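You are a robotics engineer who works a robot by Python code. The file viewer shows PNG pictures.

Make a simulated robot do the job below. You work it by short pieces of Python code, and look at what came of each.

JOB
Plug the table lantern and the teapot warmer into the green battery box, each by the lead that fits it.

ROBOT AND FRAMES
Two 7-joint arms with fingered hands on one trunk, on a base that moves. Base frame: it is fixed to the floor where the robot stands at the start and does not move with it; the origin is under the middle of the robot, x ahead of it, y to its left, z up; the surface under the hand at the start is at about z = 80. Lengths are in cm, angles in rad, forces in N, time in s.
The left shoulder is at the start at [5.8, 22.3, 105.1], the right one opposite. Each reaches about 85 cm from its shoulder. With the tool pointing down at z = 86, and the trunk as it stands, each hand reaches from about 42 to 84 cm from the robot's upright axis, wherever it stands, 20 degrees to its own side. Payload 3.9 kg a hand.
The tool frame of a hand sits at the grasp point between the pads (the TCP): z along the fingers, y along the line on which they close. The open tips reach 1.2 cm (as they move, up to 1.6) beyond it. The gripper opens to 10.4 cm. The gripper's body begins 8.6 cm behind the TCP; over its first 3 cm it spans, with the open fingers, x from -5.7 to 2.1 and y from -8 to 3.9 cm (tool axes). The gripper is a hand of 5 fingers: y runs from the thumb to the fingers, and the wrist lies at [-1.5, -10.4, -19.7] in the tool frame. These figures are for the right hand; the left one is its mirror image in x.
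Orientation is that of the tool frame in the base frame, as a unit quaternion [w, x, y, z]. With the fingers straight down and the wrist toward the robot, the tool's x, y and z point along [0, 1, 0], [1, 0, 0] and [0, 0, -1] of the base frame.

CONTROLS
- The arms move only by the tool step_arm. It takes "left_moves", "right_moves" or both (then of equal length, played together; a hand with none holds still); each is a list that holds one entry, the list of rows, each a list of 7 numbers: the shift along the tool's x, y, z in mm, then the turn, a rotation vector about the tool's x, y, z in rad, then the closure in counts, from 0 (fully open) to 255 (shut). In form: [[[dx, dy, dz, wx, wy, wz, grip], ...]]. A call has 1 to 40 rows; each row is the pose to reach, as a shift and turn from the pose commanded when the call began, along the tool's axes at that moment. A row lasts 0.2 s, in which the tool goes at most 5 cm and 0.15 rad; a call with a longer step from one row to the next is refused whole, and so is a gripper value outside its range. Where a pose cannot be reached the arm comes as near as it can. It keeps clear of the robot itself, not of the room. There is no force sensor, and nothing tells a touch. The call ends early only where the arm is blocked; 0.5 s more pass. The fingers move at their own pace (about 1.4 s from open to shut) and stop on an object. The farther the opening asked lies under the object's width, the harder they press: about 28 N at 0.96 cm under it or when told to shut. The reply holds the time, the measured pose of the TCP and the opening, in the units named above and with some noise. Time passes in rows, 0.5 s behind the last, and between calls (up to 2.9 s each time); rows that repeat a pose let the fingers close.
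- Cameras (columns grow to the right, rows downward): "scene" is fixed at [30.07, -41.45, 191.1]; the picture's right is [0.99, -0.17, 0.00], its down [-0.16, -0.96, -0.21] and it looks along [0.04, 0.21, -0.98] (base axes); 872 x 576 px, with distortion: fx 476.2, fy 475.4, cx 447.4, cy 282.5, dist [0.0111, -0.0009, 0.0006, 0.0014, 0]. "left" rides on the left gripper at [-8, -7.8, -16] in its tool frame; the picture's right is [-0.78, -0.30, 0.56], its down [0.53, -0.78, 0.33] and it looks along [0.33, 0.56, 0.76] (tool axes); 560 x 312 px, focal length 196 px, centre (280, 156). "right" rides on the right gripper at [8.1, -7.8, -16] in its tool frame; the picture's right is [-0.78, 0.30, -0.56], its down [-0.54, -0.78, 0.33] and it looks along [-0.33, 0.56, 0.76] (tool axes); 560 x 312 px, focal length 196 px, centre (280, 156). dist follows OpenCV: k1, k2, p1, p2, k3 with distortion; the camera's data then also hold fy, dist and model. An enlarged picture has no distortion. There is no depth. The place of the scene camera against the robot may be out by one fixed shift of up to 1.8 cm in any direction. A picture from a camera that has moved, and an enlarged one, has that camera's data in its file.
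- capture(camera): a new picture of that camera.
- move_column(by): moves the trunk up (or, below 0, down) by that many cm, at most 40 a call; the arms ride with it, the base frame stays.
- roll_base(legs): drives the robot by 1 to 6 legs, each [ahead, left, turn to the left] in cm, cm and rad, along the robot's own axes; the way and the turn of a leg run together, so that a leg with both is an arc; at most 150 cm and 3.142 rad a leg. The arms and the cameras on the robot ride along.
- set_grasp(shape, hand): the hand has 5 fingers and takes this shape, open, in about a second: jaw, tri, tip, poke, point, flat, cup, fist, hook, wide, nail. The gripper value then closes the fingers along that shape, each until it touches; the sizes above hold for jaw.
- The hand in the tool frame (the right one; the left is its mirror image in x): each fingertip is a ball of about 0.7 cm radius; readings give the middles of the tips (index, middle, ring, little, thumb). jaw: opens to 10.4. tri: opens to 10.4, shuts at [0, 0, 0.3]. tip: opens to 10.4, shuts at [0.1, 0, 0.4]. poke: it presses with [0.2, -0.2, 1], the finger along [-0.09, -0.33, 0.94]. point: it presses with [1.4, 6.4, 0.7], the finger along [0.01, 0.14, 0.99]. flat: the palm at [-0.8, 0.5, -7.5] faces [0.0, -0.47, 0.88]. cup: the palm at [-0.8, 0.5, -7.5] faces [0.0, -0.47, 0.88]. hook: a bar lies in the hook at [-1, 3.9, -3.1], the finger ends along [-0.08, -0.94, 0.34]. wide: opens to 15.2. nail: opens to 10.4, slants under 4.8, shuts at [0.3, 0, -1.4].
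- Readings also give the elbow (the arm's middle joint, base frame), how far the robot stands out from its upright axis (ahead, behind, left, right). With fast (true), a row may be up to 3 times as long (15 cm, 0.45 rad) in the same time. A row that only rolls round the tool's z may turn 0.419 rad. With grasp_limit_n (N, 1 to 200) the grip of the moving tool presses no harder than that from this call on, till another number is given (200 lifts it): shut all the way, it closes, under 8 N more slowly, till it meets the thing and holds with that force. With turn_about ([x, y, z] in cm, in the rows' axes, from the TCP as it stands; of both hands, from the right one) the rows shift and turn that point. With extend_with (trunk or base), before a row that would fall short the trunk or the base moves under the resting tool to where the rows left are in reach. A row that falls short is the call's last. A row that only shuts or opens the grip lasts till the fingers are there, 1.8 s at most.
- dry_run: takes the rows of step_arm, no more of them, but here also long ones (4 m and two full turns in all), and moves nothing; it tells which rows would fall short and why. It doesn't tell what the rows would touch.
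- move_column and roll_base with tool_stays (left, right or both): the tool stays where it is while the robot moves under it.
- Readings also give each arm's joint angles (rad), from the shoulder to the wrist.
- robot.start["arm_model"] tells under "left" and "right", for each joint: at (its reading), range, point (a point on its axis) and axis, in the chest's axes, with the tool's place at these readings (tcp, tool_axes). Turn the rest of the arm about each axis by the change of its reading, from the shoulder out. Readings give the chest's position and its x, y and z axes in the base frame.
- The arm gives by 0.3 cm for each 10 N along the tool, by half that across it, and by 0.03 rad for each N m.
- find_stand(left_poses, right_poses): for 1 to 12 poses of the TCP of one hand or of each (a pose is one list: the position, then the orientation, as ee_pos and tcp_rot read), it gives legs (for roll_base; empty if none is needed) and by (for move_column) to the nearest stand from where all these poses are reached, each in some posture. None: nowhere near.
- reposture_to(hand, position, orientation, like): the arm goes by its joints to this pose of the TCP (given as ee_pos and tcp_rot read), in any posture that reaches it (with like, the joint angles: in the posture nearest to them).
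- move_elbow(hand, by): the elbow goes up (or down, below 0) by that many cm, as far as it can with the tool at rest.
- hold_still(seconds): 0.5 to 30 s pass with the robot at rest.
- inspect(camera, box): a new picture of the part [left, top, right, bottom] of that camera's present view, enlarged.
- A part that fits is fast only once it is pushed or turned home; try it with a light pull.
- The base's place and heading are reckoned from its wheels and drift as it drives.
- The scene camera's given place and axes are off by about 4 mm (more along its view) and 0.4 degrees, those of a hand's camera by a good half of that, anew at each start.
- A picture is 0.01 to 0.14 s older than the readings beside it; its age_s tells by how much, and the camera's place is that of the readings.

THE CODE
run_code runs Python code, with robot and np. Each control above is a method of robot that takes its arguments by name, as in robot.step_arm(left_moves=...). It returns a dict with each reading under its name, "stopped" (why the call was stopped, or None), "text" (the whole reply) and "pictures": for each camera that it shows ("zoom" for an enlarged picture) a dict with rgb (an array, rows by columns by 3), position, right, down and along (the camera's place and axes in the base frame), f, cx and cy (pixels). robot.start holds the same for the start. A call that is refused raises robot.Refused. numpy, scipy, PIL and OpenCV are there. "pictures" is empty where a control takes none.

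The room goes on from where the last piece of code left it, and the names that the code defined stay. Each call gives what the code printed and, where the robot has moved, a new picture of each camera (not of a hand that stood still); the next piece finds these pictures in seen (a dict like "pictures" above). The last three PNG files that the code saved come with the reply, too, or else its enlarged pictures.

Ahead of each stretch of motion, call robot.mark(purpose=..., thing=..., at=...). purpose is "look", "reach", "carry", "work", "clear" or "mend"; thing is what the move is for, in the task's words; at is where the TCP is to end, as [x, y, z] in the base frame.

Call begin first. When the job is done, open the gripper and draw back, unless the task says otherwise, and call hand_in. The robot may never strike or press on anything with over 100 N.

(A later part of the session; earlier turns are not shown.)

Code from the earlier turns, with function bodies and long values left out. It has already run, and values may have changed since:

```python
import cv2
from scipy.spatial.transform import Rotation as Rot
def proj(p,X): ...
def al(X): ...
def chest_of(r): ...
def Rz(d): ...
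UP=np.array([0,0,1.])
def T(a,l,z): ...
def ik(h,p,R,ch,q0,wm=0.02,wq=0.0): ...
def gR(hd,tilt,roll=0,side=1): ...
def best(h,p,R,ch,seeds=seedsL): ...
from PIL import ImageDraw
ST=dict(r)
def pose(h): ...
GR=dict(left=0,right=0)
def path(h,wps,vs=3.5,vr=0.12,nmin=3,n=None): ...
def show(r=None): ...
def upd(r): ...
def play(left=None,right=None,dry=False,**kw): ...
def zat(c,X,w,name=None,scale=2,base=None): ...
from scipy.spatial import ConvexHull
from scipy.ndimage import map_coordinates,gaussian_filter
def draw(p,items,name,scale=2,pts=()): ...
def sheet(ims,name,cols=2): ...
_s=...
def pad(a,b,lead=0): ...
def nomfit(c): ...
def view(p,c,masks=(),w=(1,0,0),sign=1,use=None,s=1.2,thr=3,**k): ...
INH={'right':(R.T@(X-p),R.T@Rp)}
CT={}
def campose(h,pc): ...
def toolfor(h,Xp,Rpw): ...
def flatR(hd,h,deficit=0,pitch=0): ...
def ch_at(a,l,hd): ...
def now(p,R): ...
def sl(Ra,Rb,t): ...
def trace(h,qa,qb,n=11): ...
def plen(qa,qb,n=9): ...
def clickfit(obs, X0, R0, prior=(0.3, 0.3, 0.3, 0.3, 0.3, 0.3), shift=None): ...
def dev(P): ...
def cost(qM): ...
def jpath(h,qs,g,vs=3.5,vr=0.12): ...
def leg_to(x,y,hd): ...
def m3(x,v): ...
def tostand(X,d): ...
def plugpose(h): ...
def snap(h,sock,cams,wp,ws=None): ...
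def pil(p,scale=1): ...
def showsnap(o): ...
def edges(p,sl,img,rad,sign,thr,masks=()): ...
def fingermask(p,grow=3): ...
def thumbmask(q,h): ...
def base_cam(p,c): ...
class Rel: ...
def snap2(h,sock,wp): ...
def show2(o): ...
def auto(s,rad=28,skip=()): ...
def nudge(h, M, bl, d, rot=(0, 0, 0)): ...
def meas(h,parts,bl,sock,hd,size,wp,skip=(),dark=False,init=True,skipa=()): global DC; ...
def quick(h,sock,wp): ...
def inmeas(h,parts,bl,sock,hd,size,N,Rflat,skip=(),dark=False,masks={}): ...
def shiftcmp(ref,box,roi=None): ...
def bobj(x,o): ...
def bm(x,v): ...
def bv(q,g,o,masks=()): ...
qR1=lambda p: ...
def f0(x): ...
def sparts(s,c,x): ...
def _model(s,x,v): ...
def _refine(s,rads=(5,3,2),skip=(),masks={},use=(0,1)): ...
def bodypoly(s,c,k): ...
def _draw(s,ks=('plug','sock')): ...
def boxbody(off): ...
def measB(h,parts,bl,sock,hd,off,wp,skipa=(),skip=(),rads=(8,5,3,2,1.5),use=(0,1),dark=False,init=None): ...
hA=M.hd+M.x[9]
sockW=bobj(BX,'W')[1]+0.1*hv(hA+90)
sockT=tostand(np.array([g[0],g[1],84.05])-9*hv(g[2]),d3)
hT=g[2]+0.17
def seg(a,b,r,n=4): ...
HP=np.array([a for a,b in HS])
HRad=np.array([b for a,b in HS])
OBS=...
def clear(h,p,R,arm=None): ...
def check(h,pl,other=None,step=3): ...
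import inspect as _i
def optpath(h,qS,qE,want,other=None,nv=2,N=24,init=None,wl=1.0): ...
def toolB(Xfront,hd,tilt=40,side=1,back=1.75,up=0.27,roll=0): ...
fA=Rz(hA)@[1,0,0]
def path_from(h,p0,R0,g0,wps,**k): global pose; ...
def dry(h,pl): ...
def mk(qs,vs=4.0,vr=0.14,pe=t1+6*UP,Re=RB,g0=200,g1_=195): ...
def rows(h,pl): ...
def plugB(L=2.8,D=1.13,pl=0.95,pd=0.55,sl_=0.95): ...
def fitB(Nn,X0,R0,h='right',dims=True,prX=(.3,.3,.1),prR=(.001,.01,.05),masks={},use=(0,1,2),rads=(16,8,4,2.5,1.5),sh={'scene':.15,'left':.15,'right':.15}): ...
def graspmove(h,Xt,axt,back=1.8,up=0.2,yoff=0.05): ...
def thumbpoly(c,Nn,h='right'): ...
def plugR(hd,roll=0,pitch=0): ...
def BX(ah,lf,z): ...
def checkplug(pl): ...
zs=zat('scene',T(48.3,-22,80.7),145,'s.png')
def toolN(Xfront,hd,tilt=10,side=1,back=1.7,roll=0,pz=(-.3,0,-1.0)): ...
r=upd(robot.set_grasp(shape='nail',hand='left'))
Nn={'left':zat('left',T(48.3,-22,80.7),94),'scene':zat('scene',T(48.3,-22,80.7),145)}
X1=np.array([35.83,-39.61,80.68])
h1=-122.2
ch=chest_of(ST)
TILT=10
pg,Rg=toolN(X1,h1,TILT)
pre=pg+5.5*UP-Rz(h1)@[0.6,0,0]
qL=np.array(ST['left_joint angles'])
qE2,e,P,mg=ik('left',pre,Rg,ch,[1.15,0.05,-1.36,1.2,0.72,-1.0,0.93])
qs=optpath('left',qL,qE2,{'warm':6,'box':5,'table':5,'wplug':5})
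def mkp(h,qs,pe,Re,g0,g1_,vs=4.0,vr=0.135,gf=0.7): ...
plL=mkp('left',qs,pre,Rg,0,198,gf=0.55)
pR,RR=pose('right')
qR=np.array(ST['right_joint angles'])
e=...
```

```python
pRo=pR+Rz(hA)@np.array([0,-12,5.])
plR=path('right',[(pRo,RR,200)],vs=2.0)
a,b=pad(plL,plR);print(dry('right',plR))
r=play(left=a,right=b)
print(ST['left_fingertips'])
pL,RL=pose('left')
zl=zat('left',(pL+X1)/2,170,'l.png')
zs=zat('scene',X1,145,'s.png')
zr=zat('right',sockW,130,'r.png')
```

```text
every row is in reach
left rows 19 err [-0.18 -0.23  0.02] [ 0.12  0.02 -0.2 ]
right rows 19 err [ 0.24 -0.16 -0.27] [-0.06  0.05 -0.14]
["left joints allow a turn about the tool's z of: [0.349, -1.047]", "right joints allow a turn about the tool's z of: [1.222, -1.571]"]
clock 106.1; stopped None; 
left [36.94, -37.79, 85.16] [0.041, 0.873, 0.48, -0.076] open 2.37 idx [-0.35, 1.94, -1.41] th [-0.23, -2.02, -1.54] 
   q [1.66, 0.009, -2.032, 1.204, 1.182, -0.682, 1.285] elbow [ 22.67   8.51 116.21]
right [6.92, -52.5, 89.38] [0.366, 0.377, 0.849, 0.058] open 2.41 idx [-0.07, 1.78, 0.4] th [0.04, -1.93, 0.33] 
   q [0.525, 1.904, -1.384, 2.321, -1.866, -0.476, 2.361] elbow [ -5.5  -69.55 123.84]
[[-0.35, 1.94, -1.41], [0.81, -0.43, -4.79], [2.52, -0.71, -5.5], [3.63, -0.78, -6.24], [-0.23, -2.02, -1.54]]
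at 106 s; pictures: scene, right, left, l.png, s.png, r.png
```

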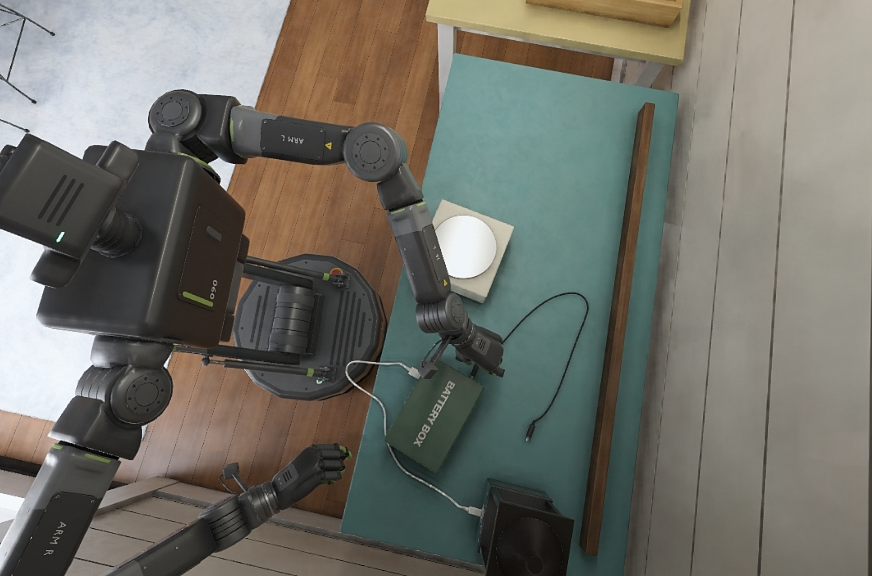

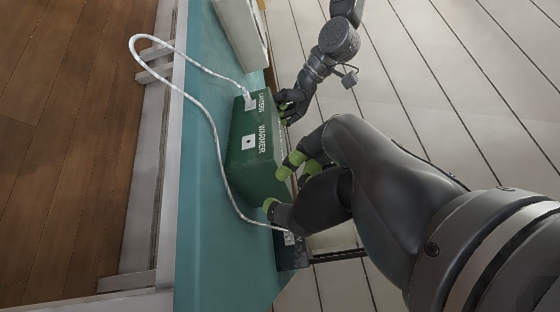

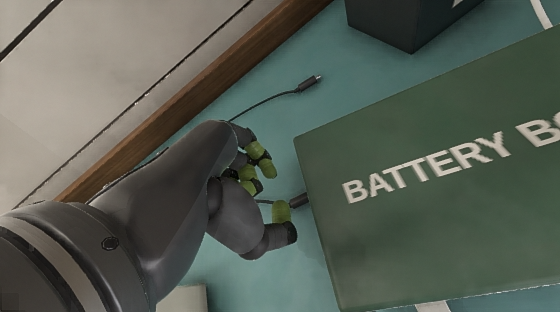

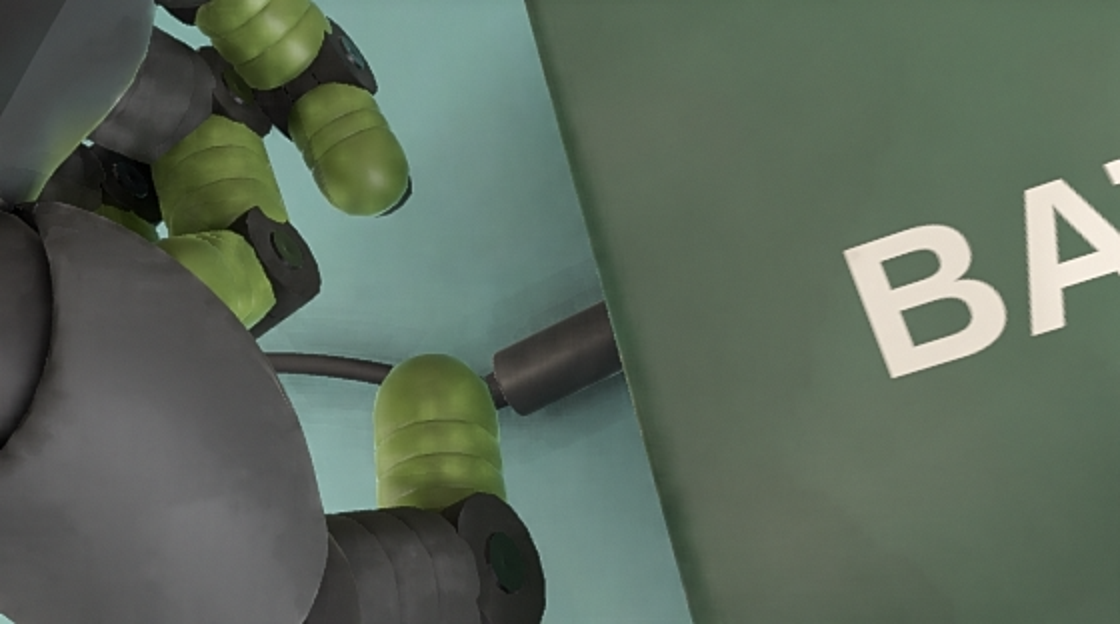

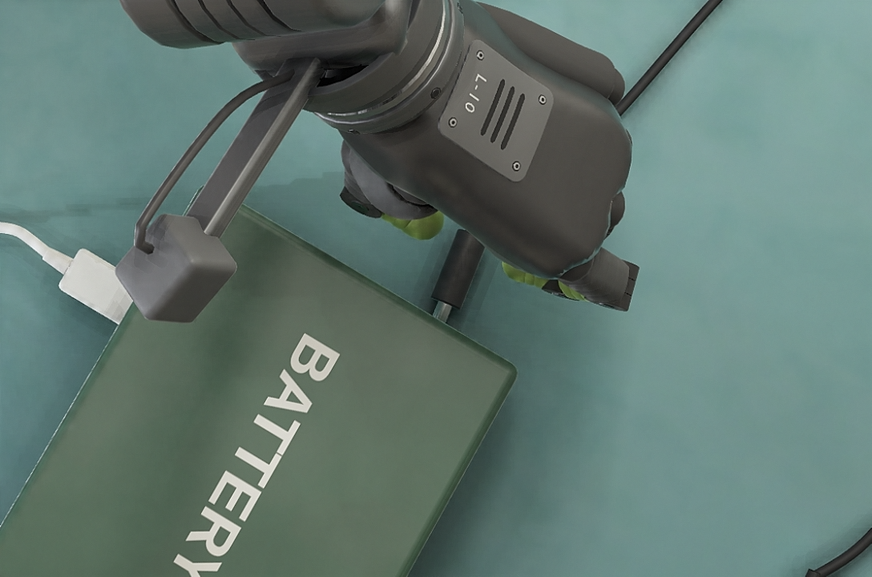

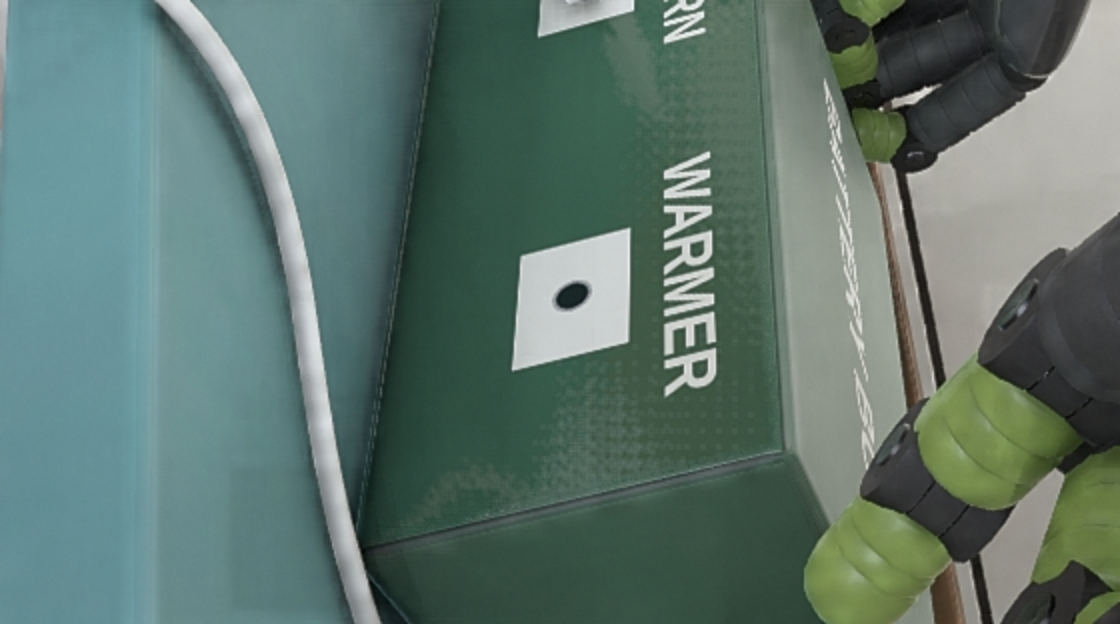

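```python
pL,RL=pose('left');ft=np.array(ST['left_fingertips'])
ims=[]
for k in(0,4):
    z=zat('left',pL+RL@ft[k],60,'tmp.png');q=base_cam(z,'left')
    im=draw(q,[([_s*.7],pL+RL@ft[k],np.eye(3))],None,2);D=ImageDraw.Draw(im)
    for ax,col in zip(RL.T,('red','lime','blue')):
        u=proj(q,[pL+RL@ft[k],pL+RL@ft[k]+ax])*2;D.line([tuple(u[0]),tuple(u[1])],fill=col)
    ims.append(im)
sheet(ims,'l.png',1)
zr=zat('right',pL+RL@ft[0],94,'r.png')
```

```text
at 106 s; pictures: tmp.png, l.png, r.png
```

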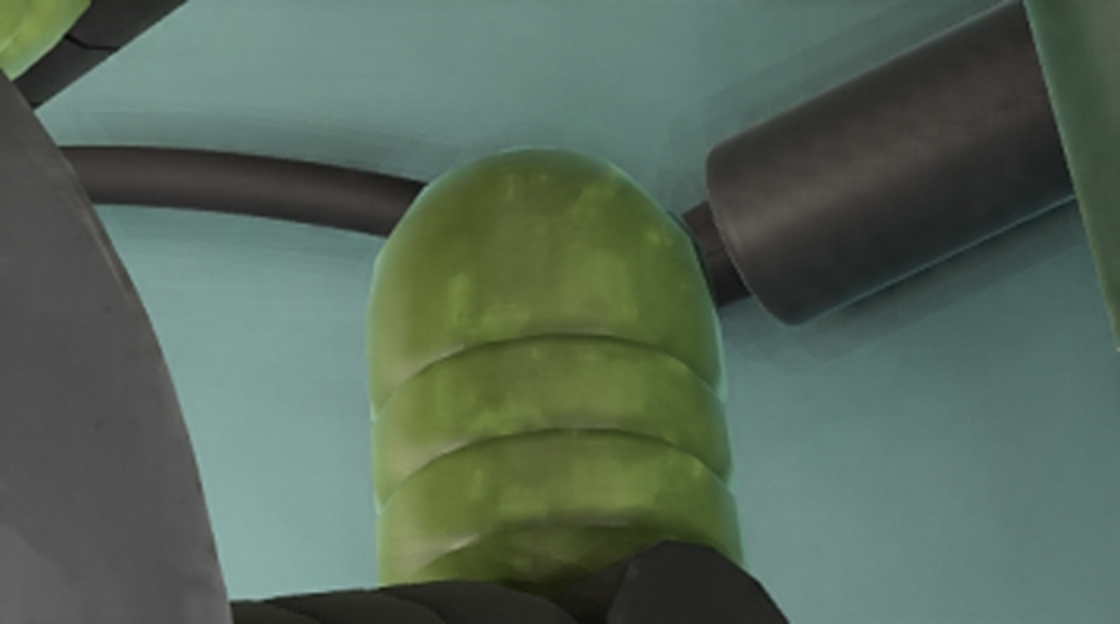

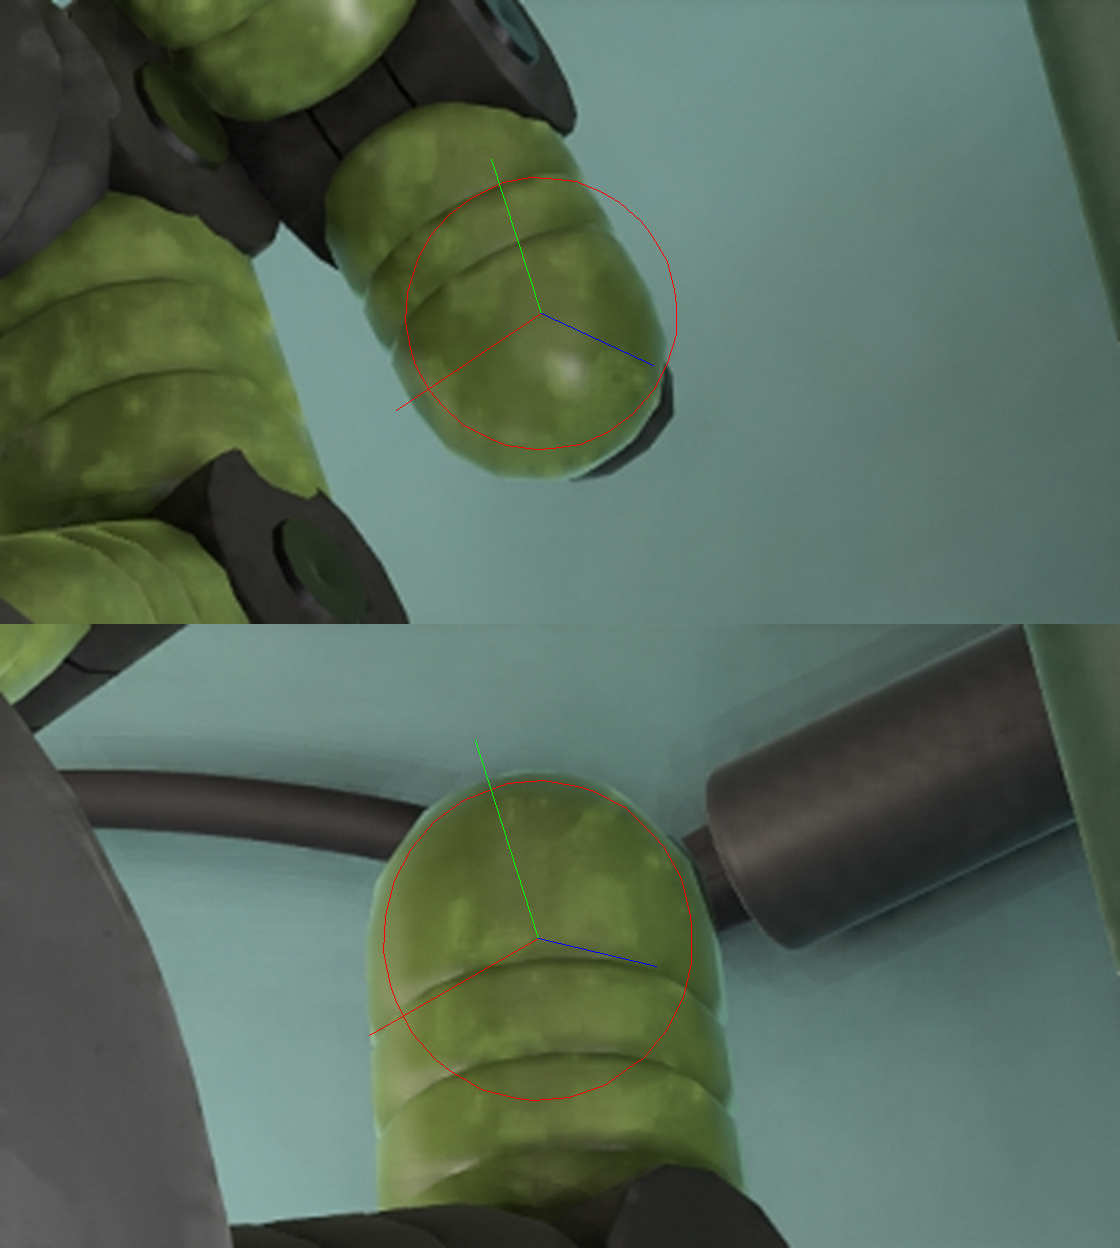

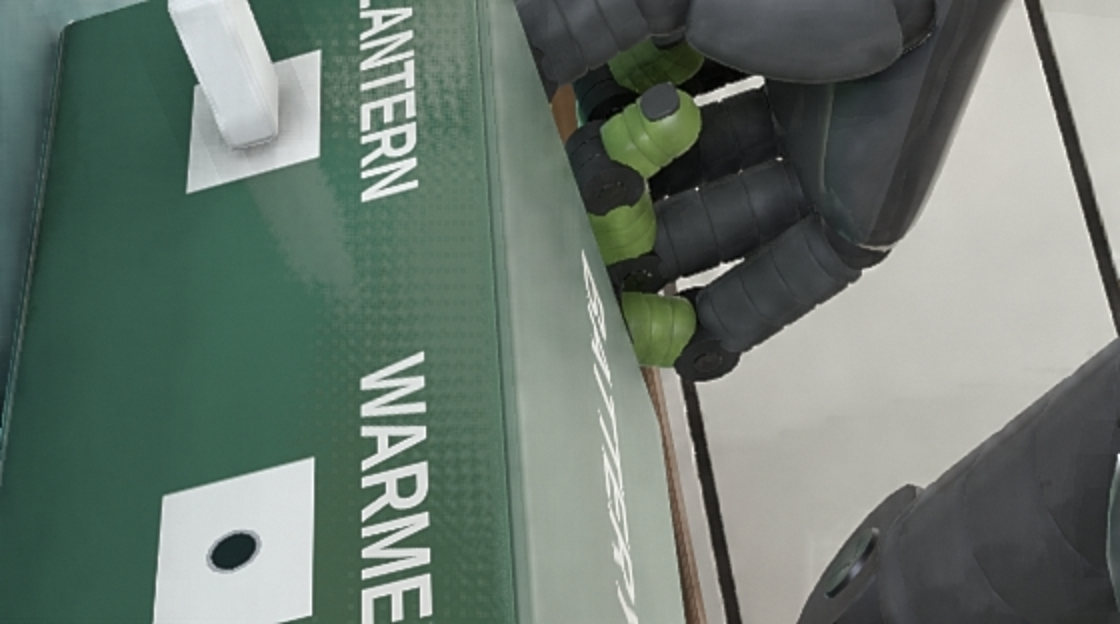

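```python
def boxpoly(q,name='box',g=0.05):
    c,Ro,hh=OBS[name];P=np.array([c+Ro@((hh+g)*[i,j,k]) for i in(-1,1) for j in(-1,1) for k in(-1,1)]);uv=proj(q,P);return uv[ConvexHull(uv).vertices]
Nn={'left':zat('left',X1+Rz(h1)@[-1.5,0,0],94),'scene':zat('scene',X1,145)}
ql=base_cam(Nn['left'],'left')
from scipy.spatial import ConvexHull
def greenbox(q):
    a=gaussian_filter(q['rgb'].astype(float),(1,1,0));m=(a[...,1]-a[...,2]>9)&(a[...,1]-a[...,0]>8);m=cv2.dilate(m.astype(np.uint8),np.ones((7,7)));return lambda u:m[int(u[1]),int(u[0])]>0
X,Rpl,dm,(pc,Rc)=fitB(Nn,X1,Rz(h1),h='left',dims=False,prX=(.3,.3,.04),prR=(.001,.005,.01),masks={'left':[greenbox(ql)]},rads=(20,10,5,3,2),use=(0,2))
t_=Rc.T@(X-pc);a_=Rc.T@Rpl[:,0];print('in hand',t_,a_,'TCP',pc,pL)
```

```text
n [70, 51] med [0.25, 0.07]
X [ 35.89 -39.67  80.68] hd -122.2 pitch 0.0 dims [2.86 1.2  0.89 0.54 1.03] shifts [-0.    0.   -0.    0.07  0.08 -0.02]
in hand [-1.37  0.02  4.53] [-0.99  0.01  0.17] TCP [ 37.02 -37.87  84.9 ] [ 36.94 -37.79  85.16]
at 106 s; pictures: tmp.png, o1.png, o2.png
```

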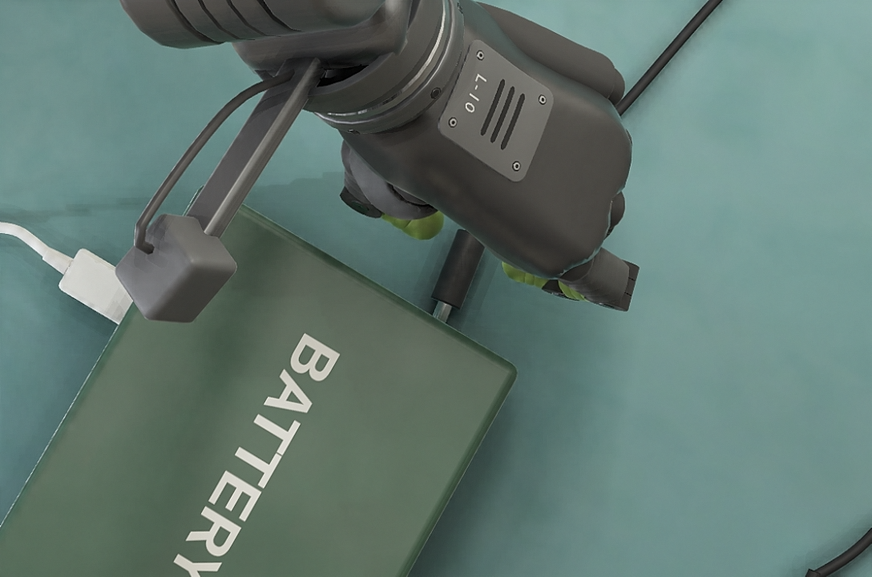

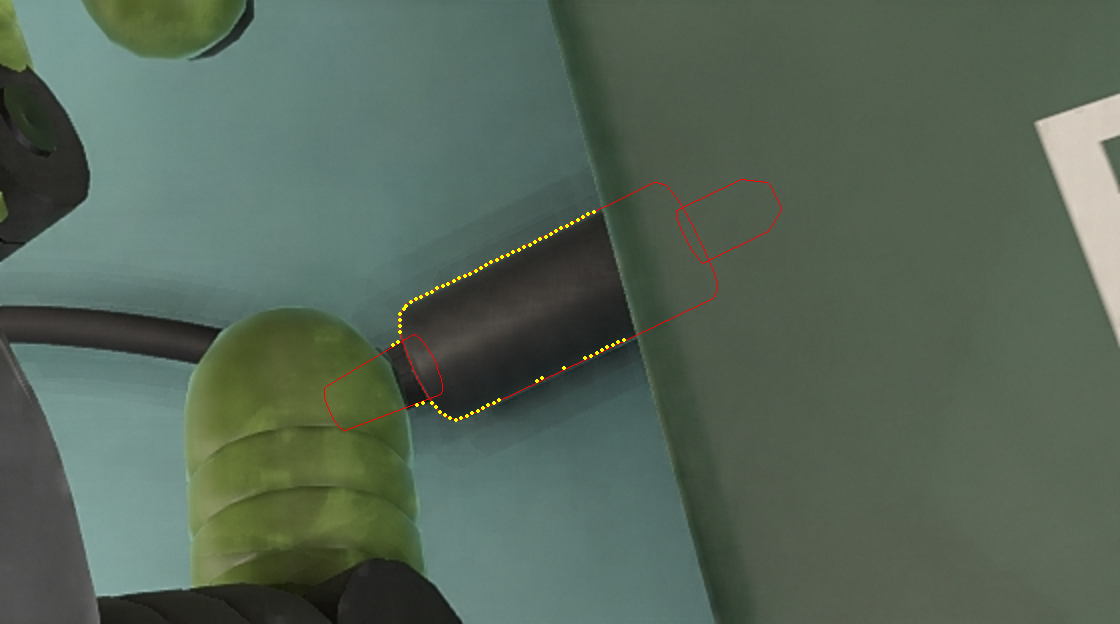

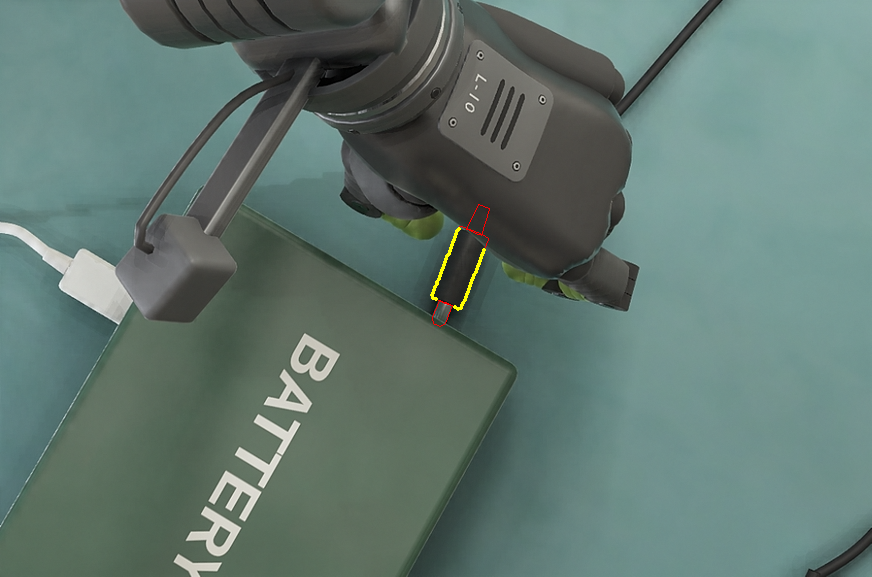

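```python
PN=np.array([-0.29,-0.04,-1.47])
pL,RL=pose('left');ptrue=(pL+pc)/2
Xp=X+(ptrue-pc)*[1,1,0]
tgt=Xp-Rz(h1)@[1.7,0,0];tgt[2]=80.58
d=tgt-(ptrue+RL@PN);print(d)
pl=path('left',[(pL+d*[.9,.9,.75],RL,198),(pL+d,RL,198)],vs=1.3)
pl+=[(pL+d,RL,255)]
check('left',pl,step=9)
r=play(left=pl,grasp_limit_n=5)
print(ST['left_fingertips'])
Nn={'left':zat('left',X1+Rz(h1)@[-1.5,0,0],94,'l.png'),'scene':zat('scene',X1,145,'s.png')}
```

```text
[-0.17 -0.36 -5.95]
   0 [ 48. -22.  85.] [ 1.61  0.02 -1.95  1.19  1.13 -0.73  1.25] 0.0 elbow [ 23.   8. 115.]
   7 [ 48. -22.  79.] [ 1.31  0.02 -1.66  1.09  0.86 -0.82  1.1 ] 0.0 elbow [ 21.   8. 106.]
left {'box': (1.0, 4), 'warm': (6.9, 6), 'lant': (20.9, 5), 'table': (-0.0, 7), 'rail': (24.2, 7), 'wall': (57.6, 7), 'wplug': (7.1, 7)} other hand 99
left rows 8 err [ 0.25  0.15 -0.01] [-0.05 -0.16  0.01]
["left joints allow a turn about the tool's z of: [0.349, -1.047]"]
clock 108.5; stopped None; 
left [37.02, -38.0, 79.2] [0.042, 0.873, 0.48, -0.075] open 1.31 idx [-0.37, 1.19, -1.41] th [-0.3, -1.38, -1.47] 
   q [1.513, -0.026, -2.019, 1.089, 1.068, -0.641, 1.286] elbow [ 22.71   7.17 111.18]
right [6.89, -52.48, 89.38] [0.366, 0.376, 0.85, 0.059] open 2.41 idx [-0.07, 1.78, 0.4] th [0.04, -1.93, 0.33] 
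   q [0.524, 1.902, -1.384, 2.321, -1.866, -0.476, 2.361] elbow [ -5.5  -69.55 123.84]
[[-0.37, 1.19, -1.41], [0.81, -0.43, -4.79], [2.52, -0.71, -5.5], [3.63, -0.78, -6.24], [-0.3, -1.38, -1.47]]
at 109 s; pictures: scene, left, l.png, s.png
```

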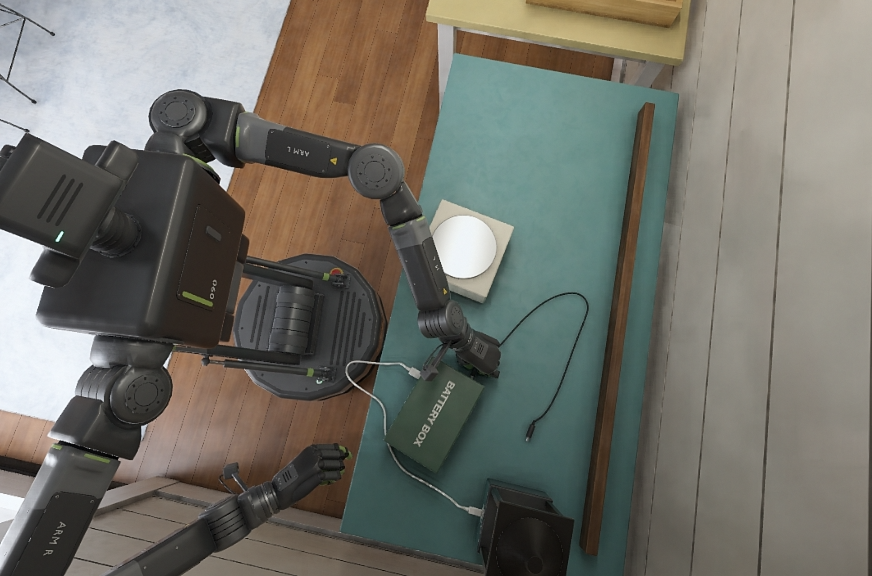

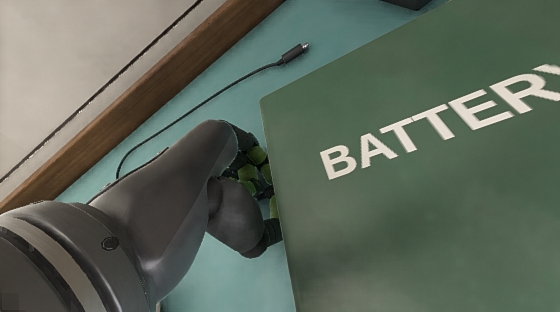

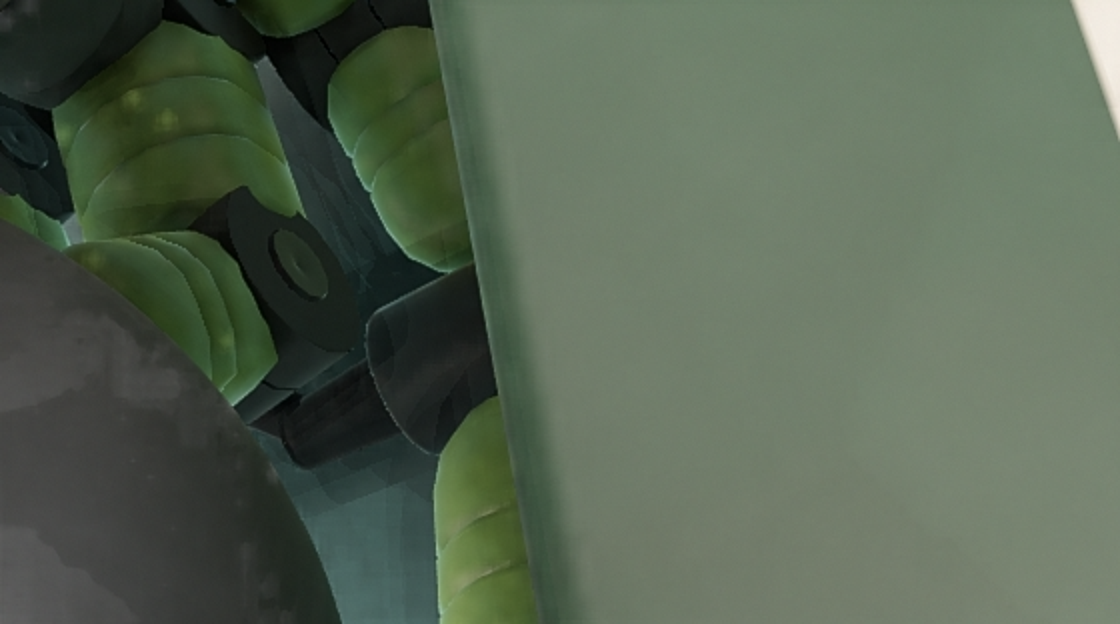

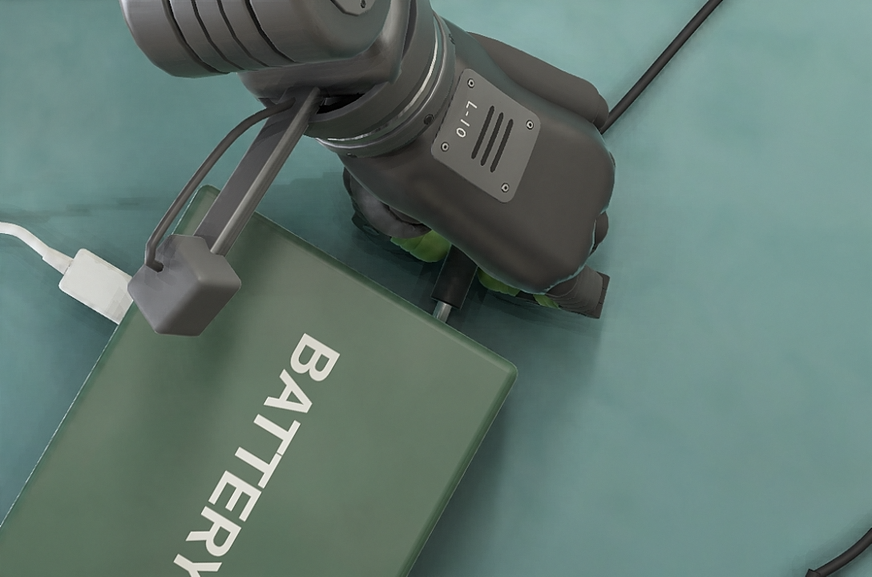

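```python
def darkbody(q): return None
ql=base_cam(Nn['left'],'left')
pc,Rc=campose('left',Nn['left']);print(pc)
# plug rear part in the left view, box polygon masked
X,Rpl,dm,(pc,Rc)=fitB(Nn,X,Rz(h1),h='left',dims=False,prX=(.2,.2,.04),prR=(.001,.01,.02),masks={'left':[np.array([[212,0],[560,0],[560,312],[266,312]])]},rads=(10,5,3,2),use=(0,2))
t_=Rc.T@(X-pc);a_=Rc.T@Rpl[:,0];print('in hand',t_,a_)
for k in(0,4): print(k,Rpl.T@(pc+Rc@np.array(ST['left_fingertips'][k])-X))
r=robot.capture(camera='left');print(r['left_fingertips'],r['left_opening'],r['clock'])
```

```text
[ 36.93 -38.2   79.23]
n [62, 13] med [0.64, 0.2]
X [ 35.8  -39.68  80.67] hd -121.9 pitch 0.1 dims [2.86 1.2  0.89 0.54 1.03] shifts [-0.01  0.    0.   -0.02  0.1  -0.02]
in hand [-2.08 -0.15 -1.11] [-0.99  0.01  0.17]
0 [-1.72  1.36  0.01]
4 [-1.83 -1.21  0.05]
Traceback (most recent call last):
  File "code116", line 8, in <module>
    r=robot.capture(camera='left');print(r['left_fingertips'],r['left_opening'],r['clock'])
                                         ~^^^^^^^^^^^^^^^^^^^
KeyError: 'left_fingertips'
at 109 s; pictures: o1.png, o2.png
```

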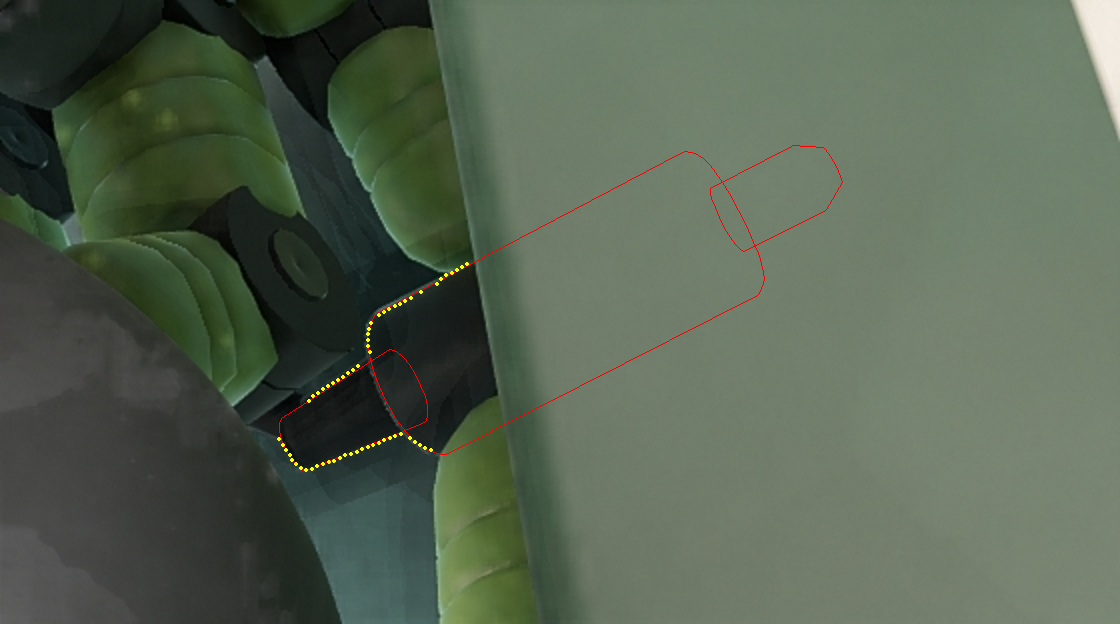

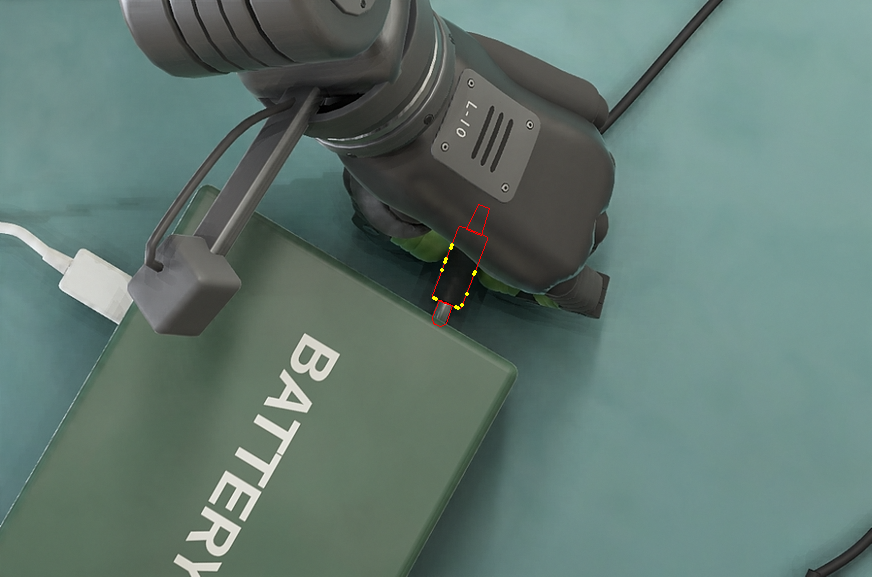

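```python
pL,RL=pose('left');bk=-Rz(h1)@[1,0,0]
pl=[(pL+z*UP+b*bk,RL,255) for z,b in((.5,.1),(1.3,.4),(2.1,.9),(2.6,1.4))]
robot.mark(purpose='mend',thing='black lead, lift the fallen first plug',at=[float(x) for x in pl[-1][0]])
r=play(left=pl)
print(ST['left_fingertips'])
INH['left']=(t_,Rc.T@Rpl);Xc,Rcp=plugpose('left')
Nn={'left':zat('left',Xc-1.2*Rcp[:,0],94,'l.png'),'scene':zat('scene',Xc,145,'s.png')}
```

```text
left rows 4 err [ 0.1  -0.08 -0.22] [0.05 0.16 0.09]
["left joints allow a turn about the tool's z of: [0.349, -1.047]"]
clock 109.7; stopped None; 
left [37.87, -36.9, 81.58] [0.041, 0.873, 0.481, -0.076] open 0.76 idx [-0.33, 0.97, -1.34] th [-0.25, -1.33, -1.6] 
   q [1.559, 0.024, -1.995, 1.148, 1.105, -0.665, 1.251] elbow [ 22.93   9.07 112.89]
right [6.93, -52.49, 89.39] [0.367, 0.376, 0.849, 0.058] open 2.41 idx [-0.07, 1.78, 0.4] th [0.04, -1.93, 0.33] 
   q [0.525, 1.904, -1.384, 2.321, -1.866, -0.476, 2.361] elbow [ -5.5  -69.55 123.84]
[[-0.33, 0.97, -1.34], [0.85, -0.32, -5.54], [2.52, -0.64, -6.18], [3.56, -0.61, -6.82], [-0.25, -1.33, -1.6]]
at 110 s; pictures: scene, left, l.png, s.png
```

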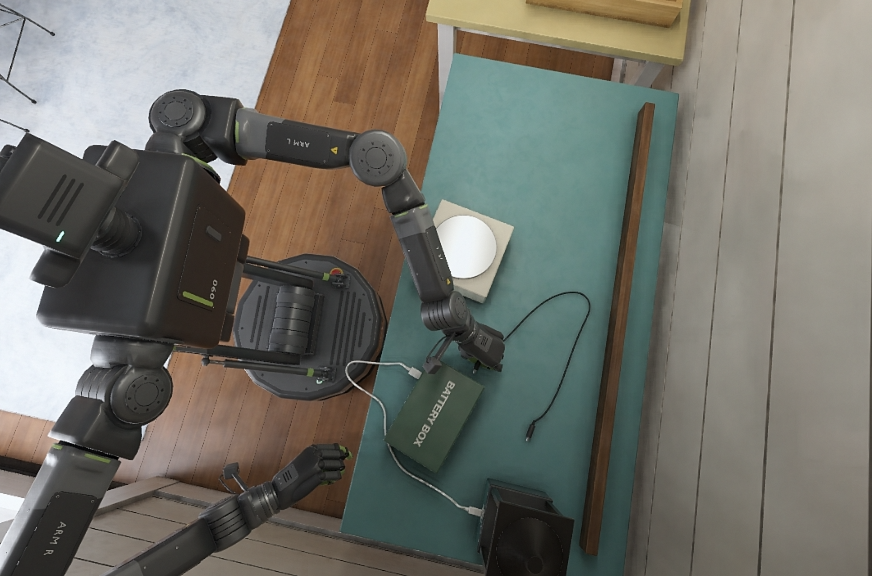

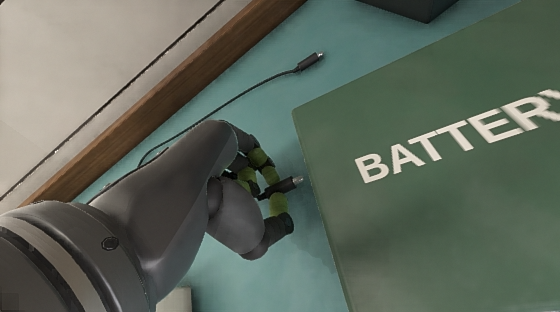

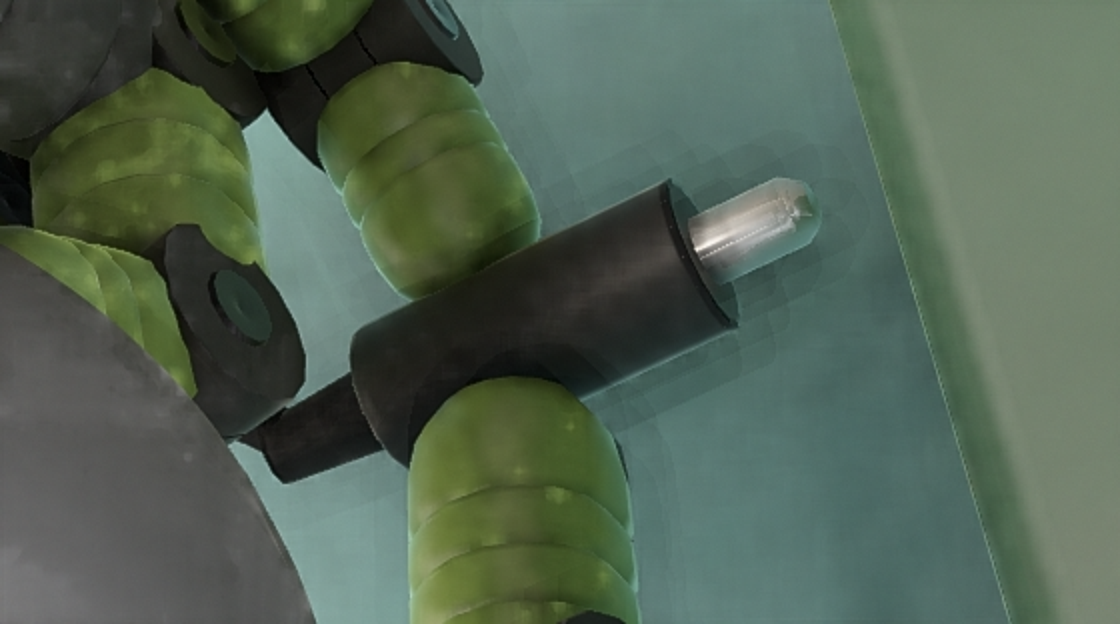

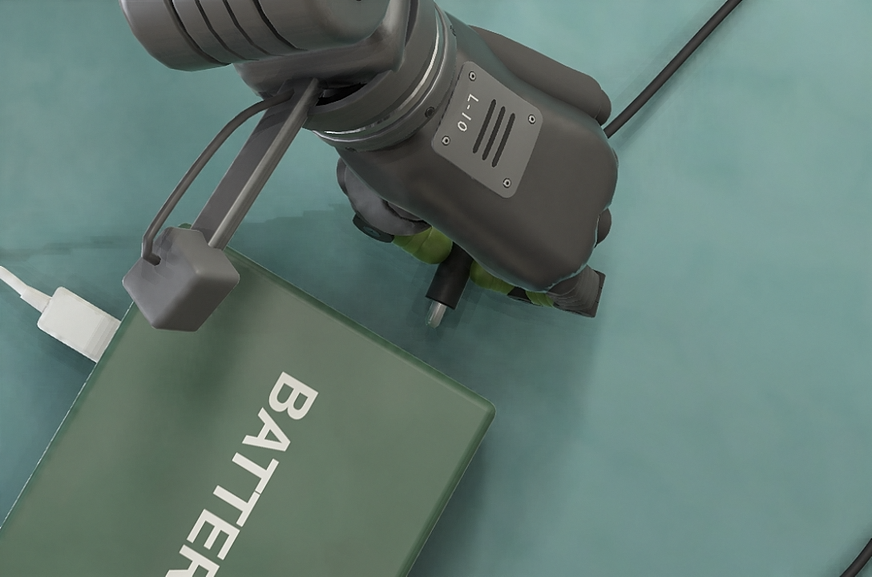

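```python
def inhand(Nn,h='left',rads=(10,5,3,2),masks={},use=(0,2),prX=(.2,.2,.2)):
    pc,Rc=campose(h,Nn[h]);X0=pc+Rc@INH[h][0];R0=Rc@INH[h][1]
    X,Rpl,dm,(pc,Rc)=fitB(Nn,X0,R0,h=h,dims=False,prX=prX,prR=(.001,.1,.1),masks=masks,rads=rads,use=use)
    t_=Rc.T@(X-pc);a_=Rc.T@Rpl[:,0];print('in hand',np.round(t_,3),a_)
    for k in(0,4): print(k,Rpl.T@(pc+Rc@np.array(ST[h+'_fingertips'][k])-X))
    INH[h]=(t_,Rc.T@Rpl);return X,Rpl
inhand(Nn);zref=Nn['left']
```

```text
n [123, 27] med [0.48, 0.1]
X [ 36.65 -38.43  82.88] hd -124.9 pitch 2.1 dims [2.86 1.2  0.89 0.54 1.03] shifts [ 0.    0.   -0.    0.11  0.1  -0.03]
in hand [-1.97 -0.24 -1.01] [-0.99 -0.04  0.14]
0 [-1.72  1.14  0.1 ]
4 [-1.74 -1.16  0.34]
at 110 s; pictures: o1.png, o2.png
```

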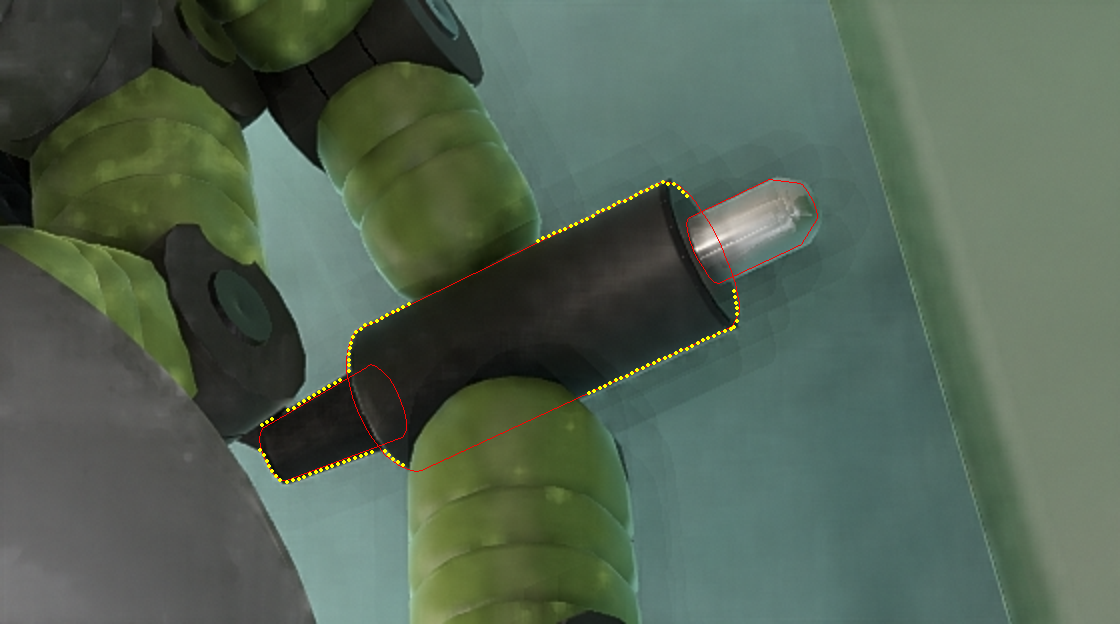

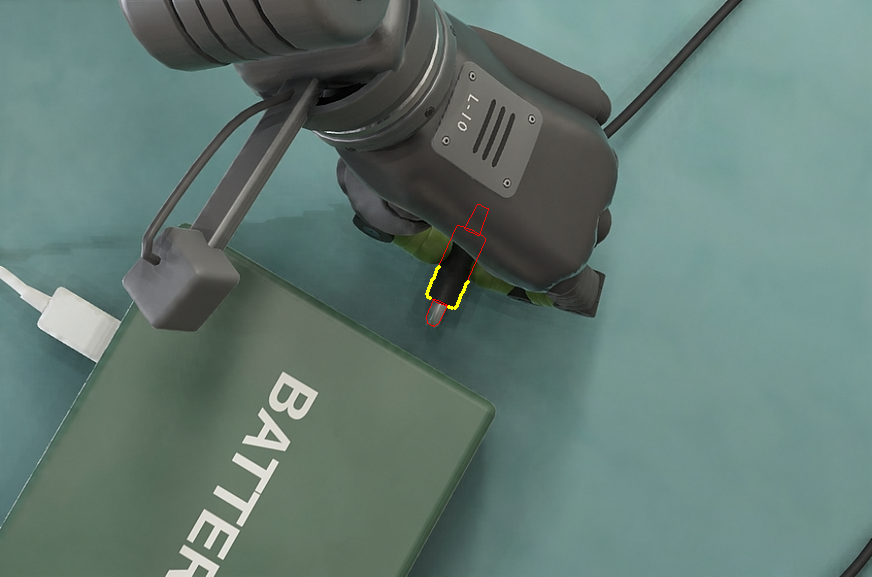

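```python
ch=chest_of(ST)
print(toolfor('left',sockW,plugR(hA,45))[1]@gR(hA,10,45).T)
def checkplug(pl,h='left'):
    mn={}
    for k,(p,R,g) in enumerate(pl):
        X=p+R@INH[h][0];ax=R@INH[h][1][:,0];P=X+np.outer([.7,0,-1.4,-2.8,-3.8],ax);rad=np.array([.3,.6,.6,.6,.3])
        for n,(c,Ro,hh) in OBS.items():
            d=np.abs((P-c)@Ro)-hh;o=float((np.linalg.norm(np.maximum(d,0),axis=1)+np.minimum(d.max(1),0)-rad).min())
            if o<mn.get(n,(9,0))[0]: mn[n]=(round(o,1),k)
    print('plug',mn)
print(np.round(HP,1).tolist(),HRad)
X0_,R0_=plugpose('left');print(Rz(-hA)@(X0_-sockW))
ROLL=46
wp=[(BX(9.3,18.5,87.5),-120,2),(BX(5,20,90.5),-98,12),(BX(-2,16.5,91),-70,26),(BX(-4,8,90.5),-48,40),(BX(-3.6,1.2,87.5),hA,ROLL),(BX(-2.3,0,84.1),hA,ROLL)]
plC=path('left',[toolfor('left',X,plugR(hd,rl)) for X,hd,rl in wp],vs=2.8,vr=0.11)
print(len(plC));check('left',plC,[pose('right')],step=2);checkplug(plC);print(dry('left',plC+[toolfor('left',sockW+fA,plugR(hA,ROLL))+(255,)]))
```

```text
[[ 1.   -0.    0.04]
 [ 0.    1.   -0.04]
 [-0.04  0.04  1.  ]]
[[8.1, -7.8, -16.0], [8.6, -8.6, -17.2], [2.0, -8.0, -17.0], [4.0, -8.2, -17.0], [6.0, -8.3, -17.0], [8.0, -8.5, -17.0], [-1.5, -6.8, -15.0], [-1.5, -8.6, -17.4], [-1.5, -10.4, -19.7], [-1.5, -10.4, -19.7], [1.0, 2.6, -7.8], [1.0, 0.2, -9.2], [1.0, -2.1, -10.6], [1.0, -4.5, -12.0], [-1.6, 2.6, -7.8], [-1.6, 0.2, -9.2], [-1.6, -2.1, -10.6], [-1.6, -4.5, -12.0], [-4.4, 2.6, -7.8], [-4.4, 0.2, -9.2], [-4.4, -2.1, -10.6], [-4.4, -4.5, -12.0], [0.6, -4.2, -9.5], [0.4, -4.1, -7.8], [0.3, -4.0, -6.0], [0.2, -3.6, -5.0], [0.1, -3.2, -3.6], [0.0, -2.9, -2.1], [1.3, 2.8, -7.0], [1.0, 2.7, -5.3], [0.6, 2.6, -3.5], [0.3, 2.5, -1.8], [-1.0, 2.4, -7.0], [-1.0, 1.8, -5.3], [-1.0, 1.3, -3.6], [-0.9, -0.9, -3.4], [-3.0, 2.4, -7.0], [-3.0, 1.8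, -5.6], [-3.0, 1.3, -4.2], [-2.7, -0.9, -4.0], [-4.8, 2.4, -7.0], [-4.8, 1.8, -6.1], [-4.8, 1.3, -5.2], [-4.3, -0.9, -5.0]] [2.5  2.5  1.   1.   1.   1.   4.6  4.6  4.6  5.5  1.5  1.5  1.5  1.5  1.5  1.5  1.5  1.5  1.5  1.5  1.5  1.5  1.9  1.9  1.9  1.1  1.1  1.1  0.95
 0.95 0.95 0.95 1.   1.   1.   1.   1.   1.   1.   1.   1.   1.   1.   1.  ]
[ 9.68 17.56 -1.15]
21
   0 [ 49. -20.  82.] [ 1.53  0.04 -1.92  1.15  1.08 -0.73  1.22] 0.0 elbow [ 23.   9. 112.]
   2 [ 48. -19.  87.] [ 1.56  0.07 -1.79  1.22  1.07 -0.94  1.24] 0.0 elbow [ 23.  10. 113.]
   4 [ 46. -18.  88.] [ 1.57  0.12 -1.71  1.31  1.08 -1.15  1.4 ] 0.0 elbow [ 22.  11. 114.]
   6 [ 43. -17.  89.] [ 1.57  0.13 -1.66  1.38  1.12 -1.32  1.59] 0.0 elbow [ 22.  12. 114.]
   8 [ 40. -17.  90.] [ 1.56  0.14 -1.64  1.46  1.18 -1.43  1.82] 0.0 elbow [ 22.  12. 114.]
   10 [ 36. -18.  90.] [ 1.57  0.14 -1.63  1.54  1.27 -1.5   2.08] 0.0 elbow [ 22.  12. 114.]
   12 [ 33. -20.  90.] [ 1.56  0.13 -1.63  1.59  1.36 -1.51  2.33] 0.0 elbow [ 22.  12. 114.]
   14 [ 31. -25.  90.] [ 1.53  0.05 -1.61  1.57  1.41 -1.47  2.57] 0.0 elbow [ 23.   9. 113.]
   16 [ 29. -30.  89.] [ 1.49 -0.04 -1.6   1.53  1.4  -1.42  2.76] 0.0 elbow [ 23.   6. 111.]
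   18 [ 29. -34.  86.] [ 1.39 -0.14 -1.6   1.42  1.33 -1.37  2.84] 0.0 elbow [ 22.   3. 108.]
   20 [ 29. -35.  83.] [ 1.31 -0.18 -1.6   1.33  1.26 -1.36  2.79] 0.0 elbow [ 21.   2. 106.]
left {'box': (2.7, 0), 'warm': (5.2, 5), 'lant': (19.6, 20), 'table': (1.5, 20), 'rail': (24.1, 0), 'wall': (49.1, 20), 'wplug': (1.8, 20)} other hand 8.2
plug {'box': (1.4, 20), 'table': (2.9, 0), 'warm': (8.1, 5), 'wplug': (5.5, 15)}
every row is in reach
at 110 s; pictures: scene
```

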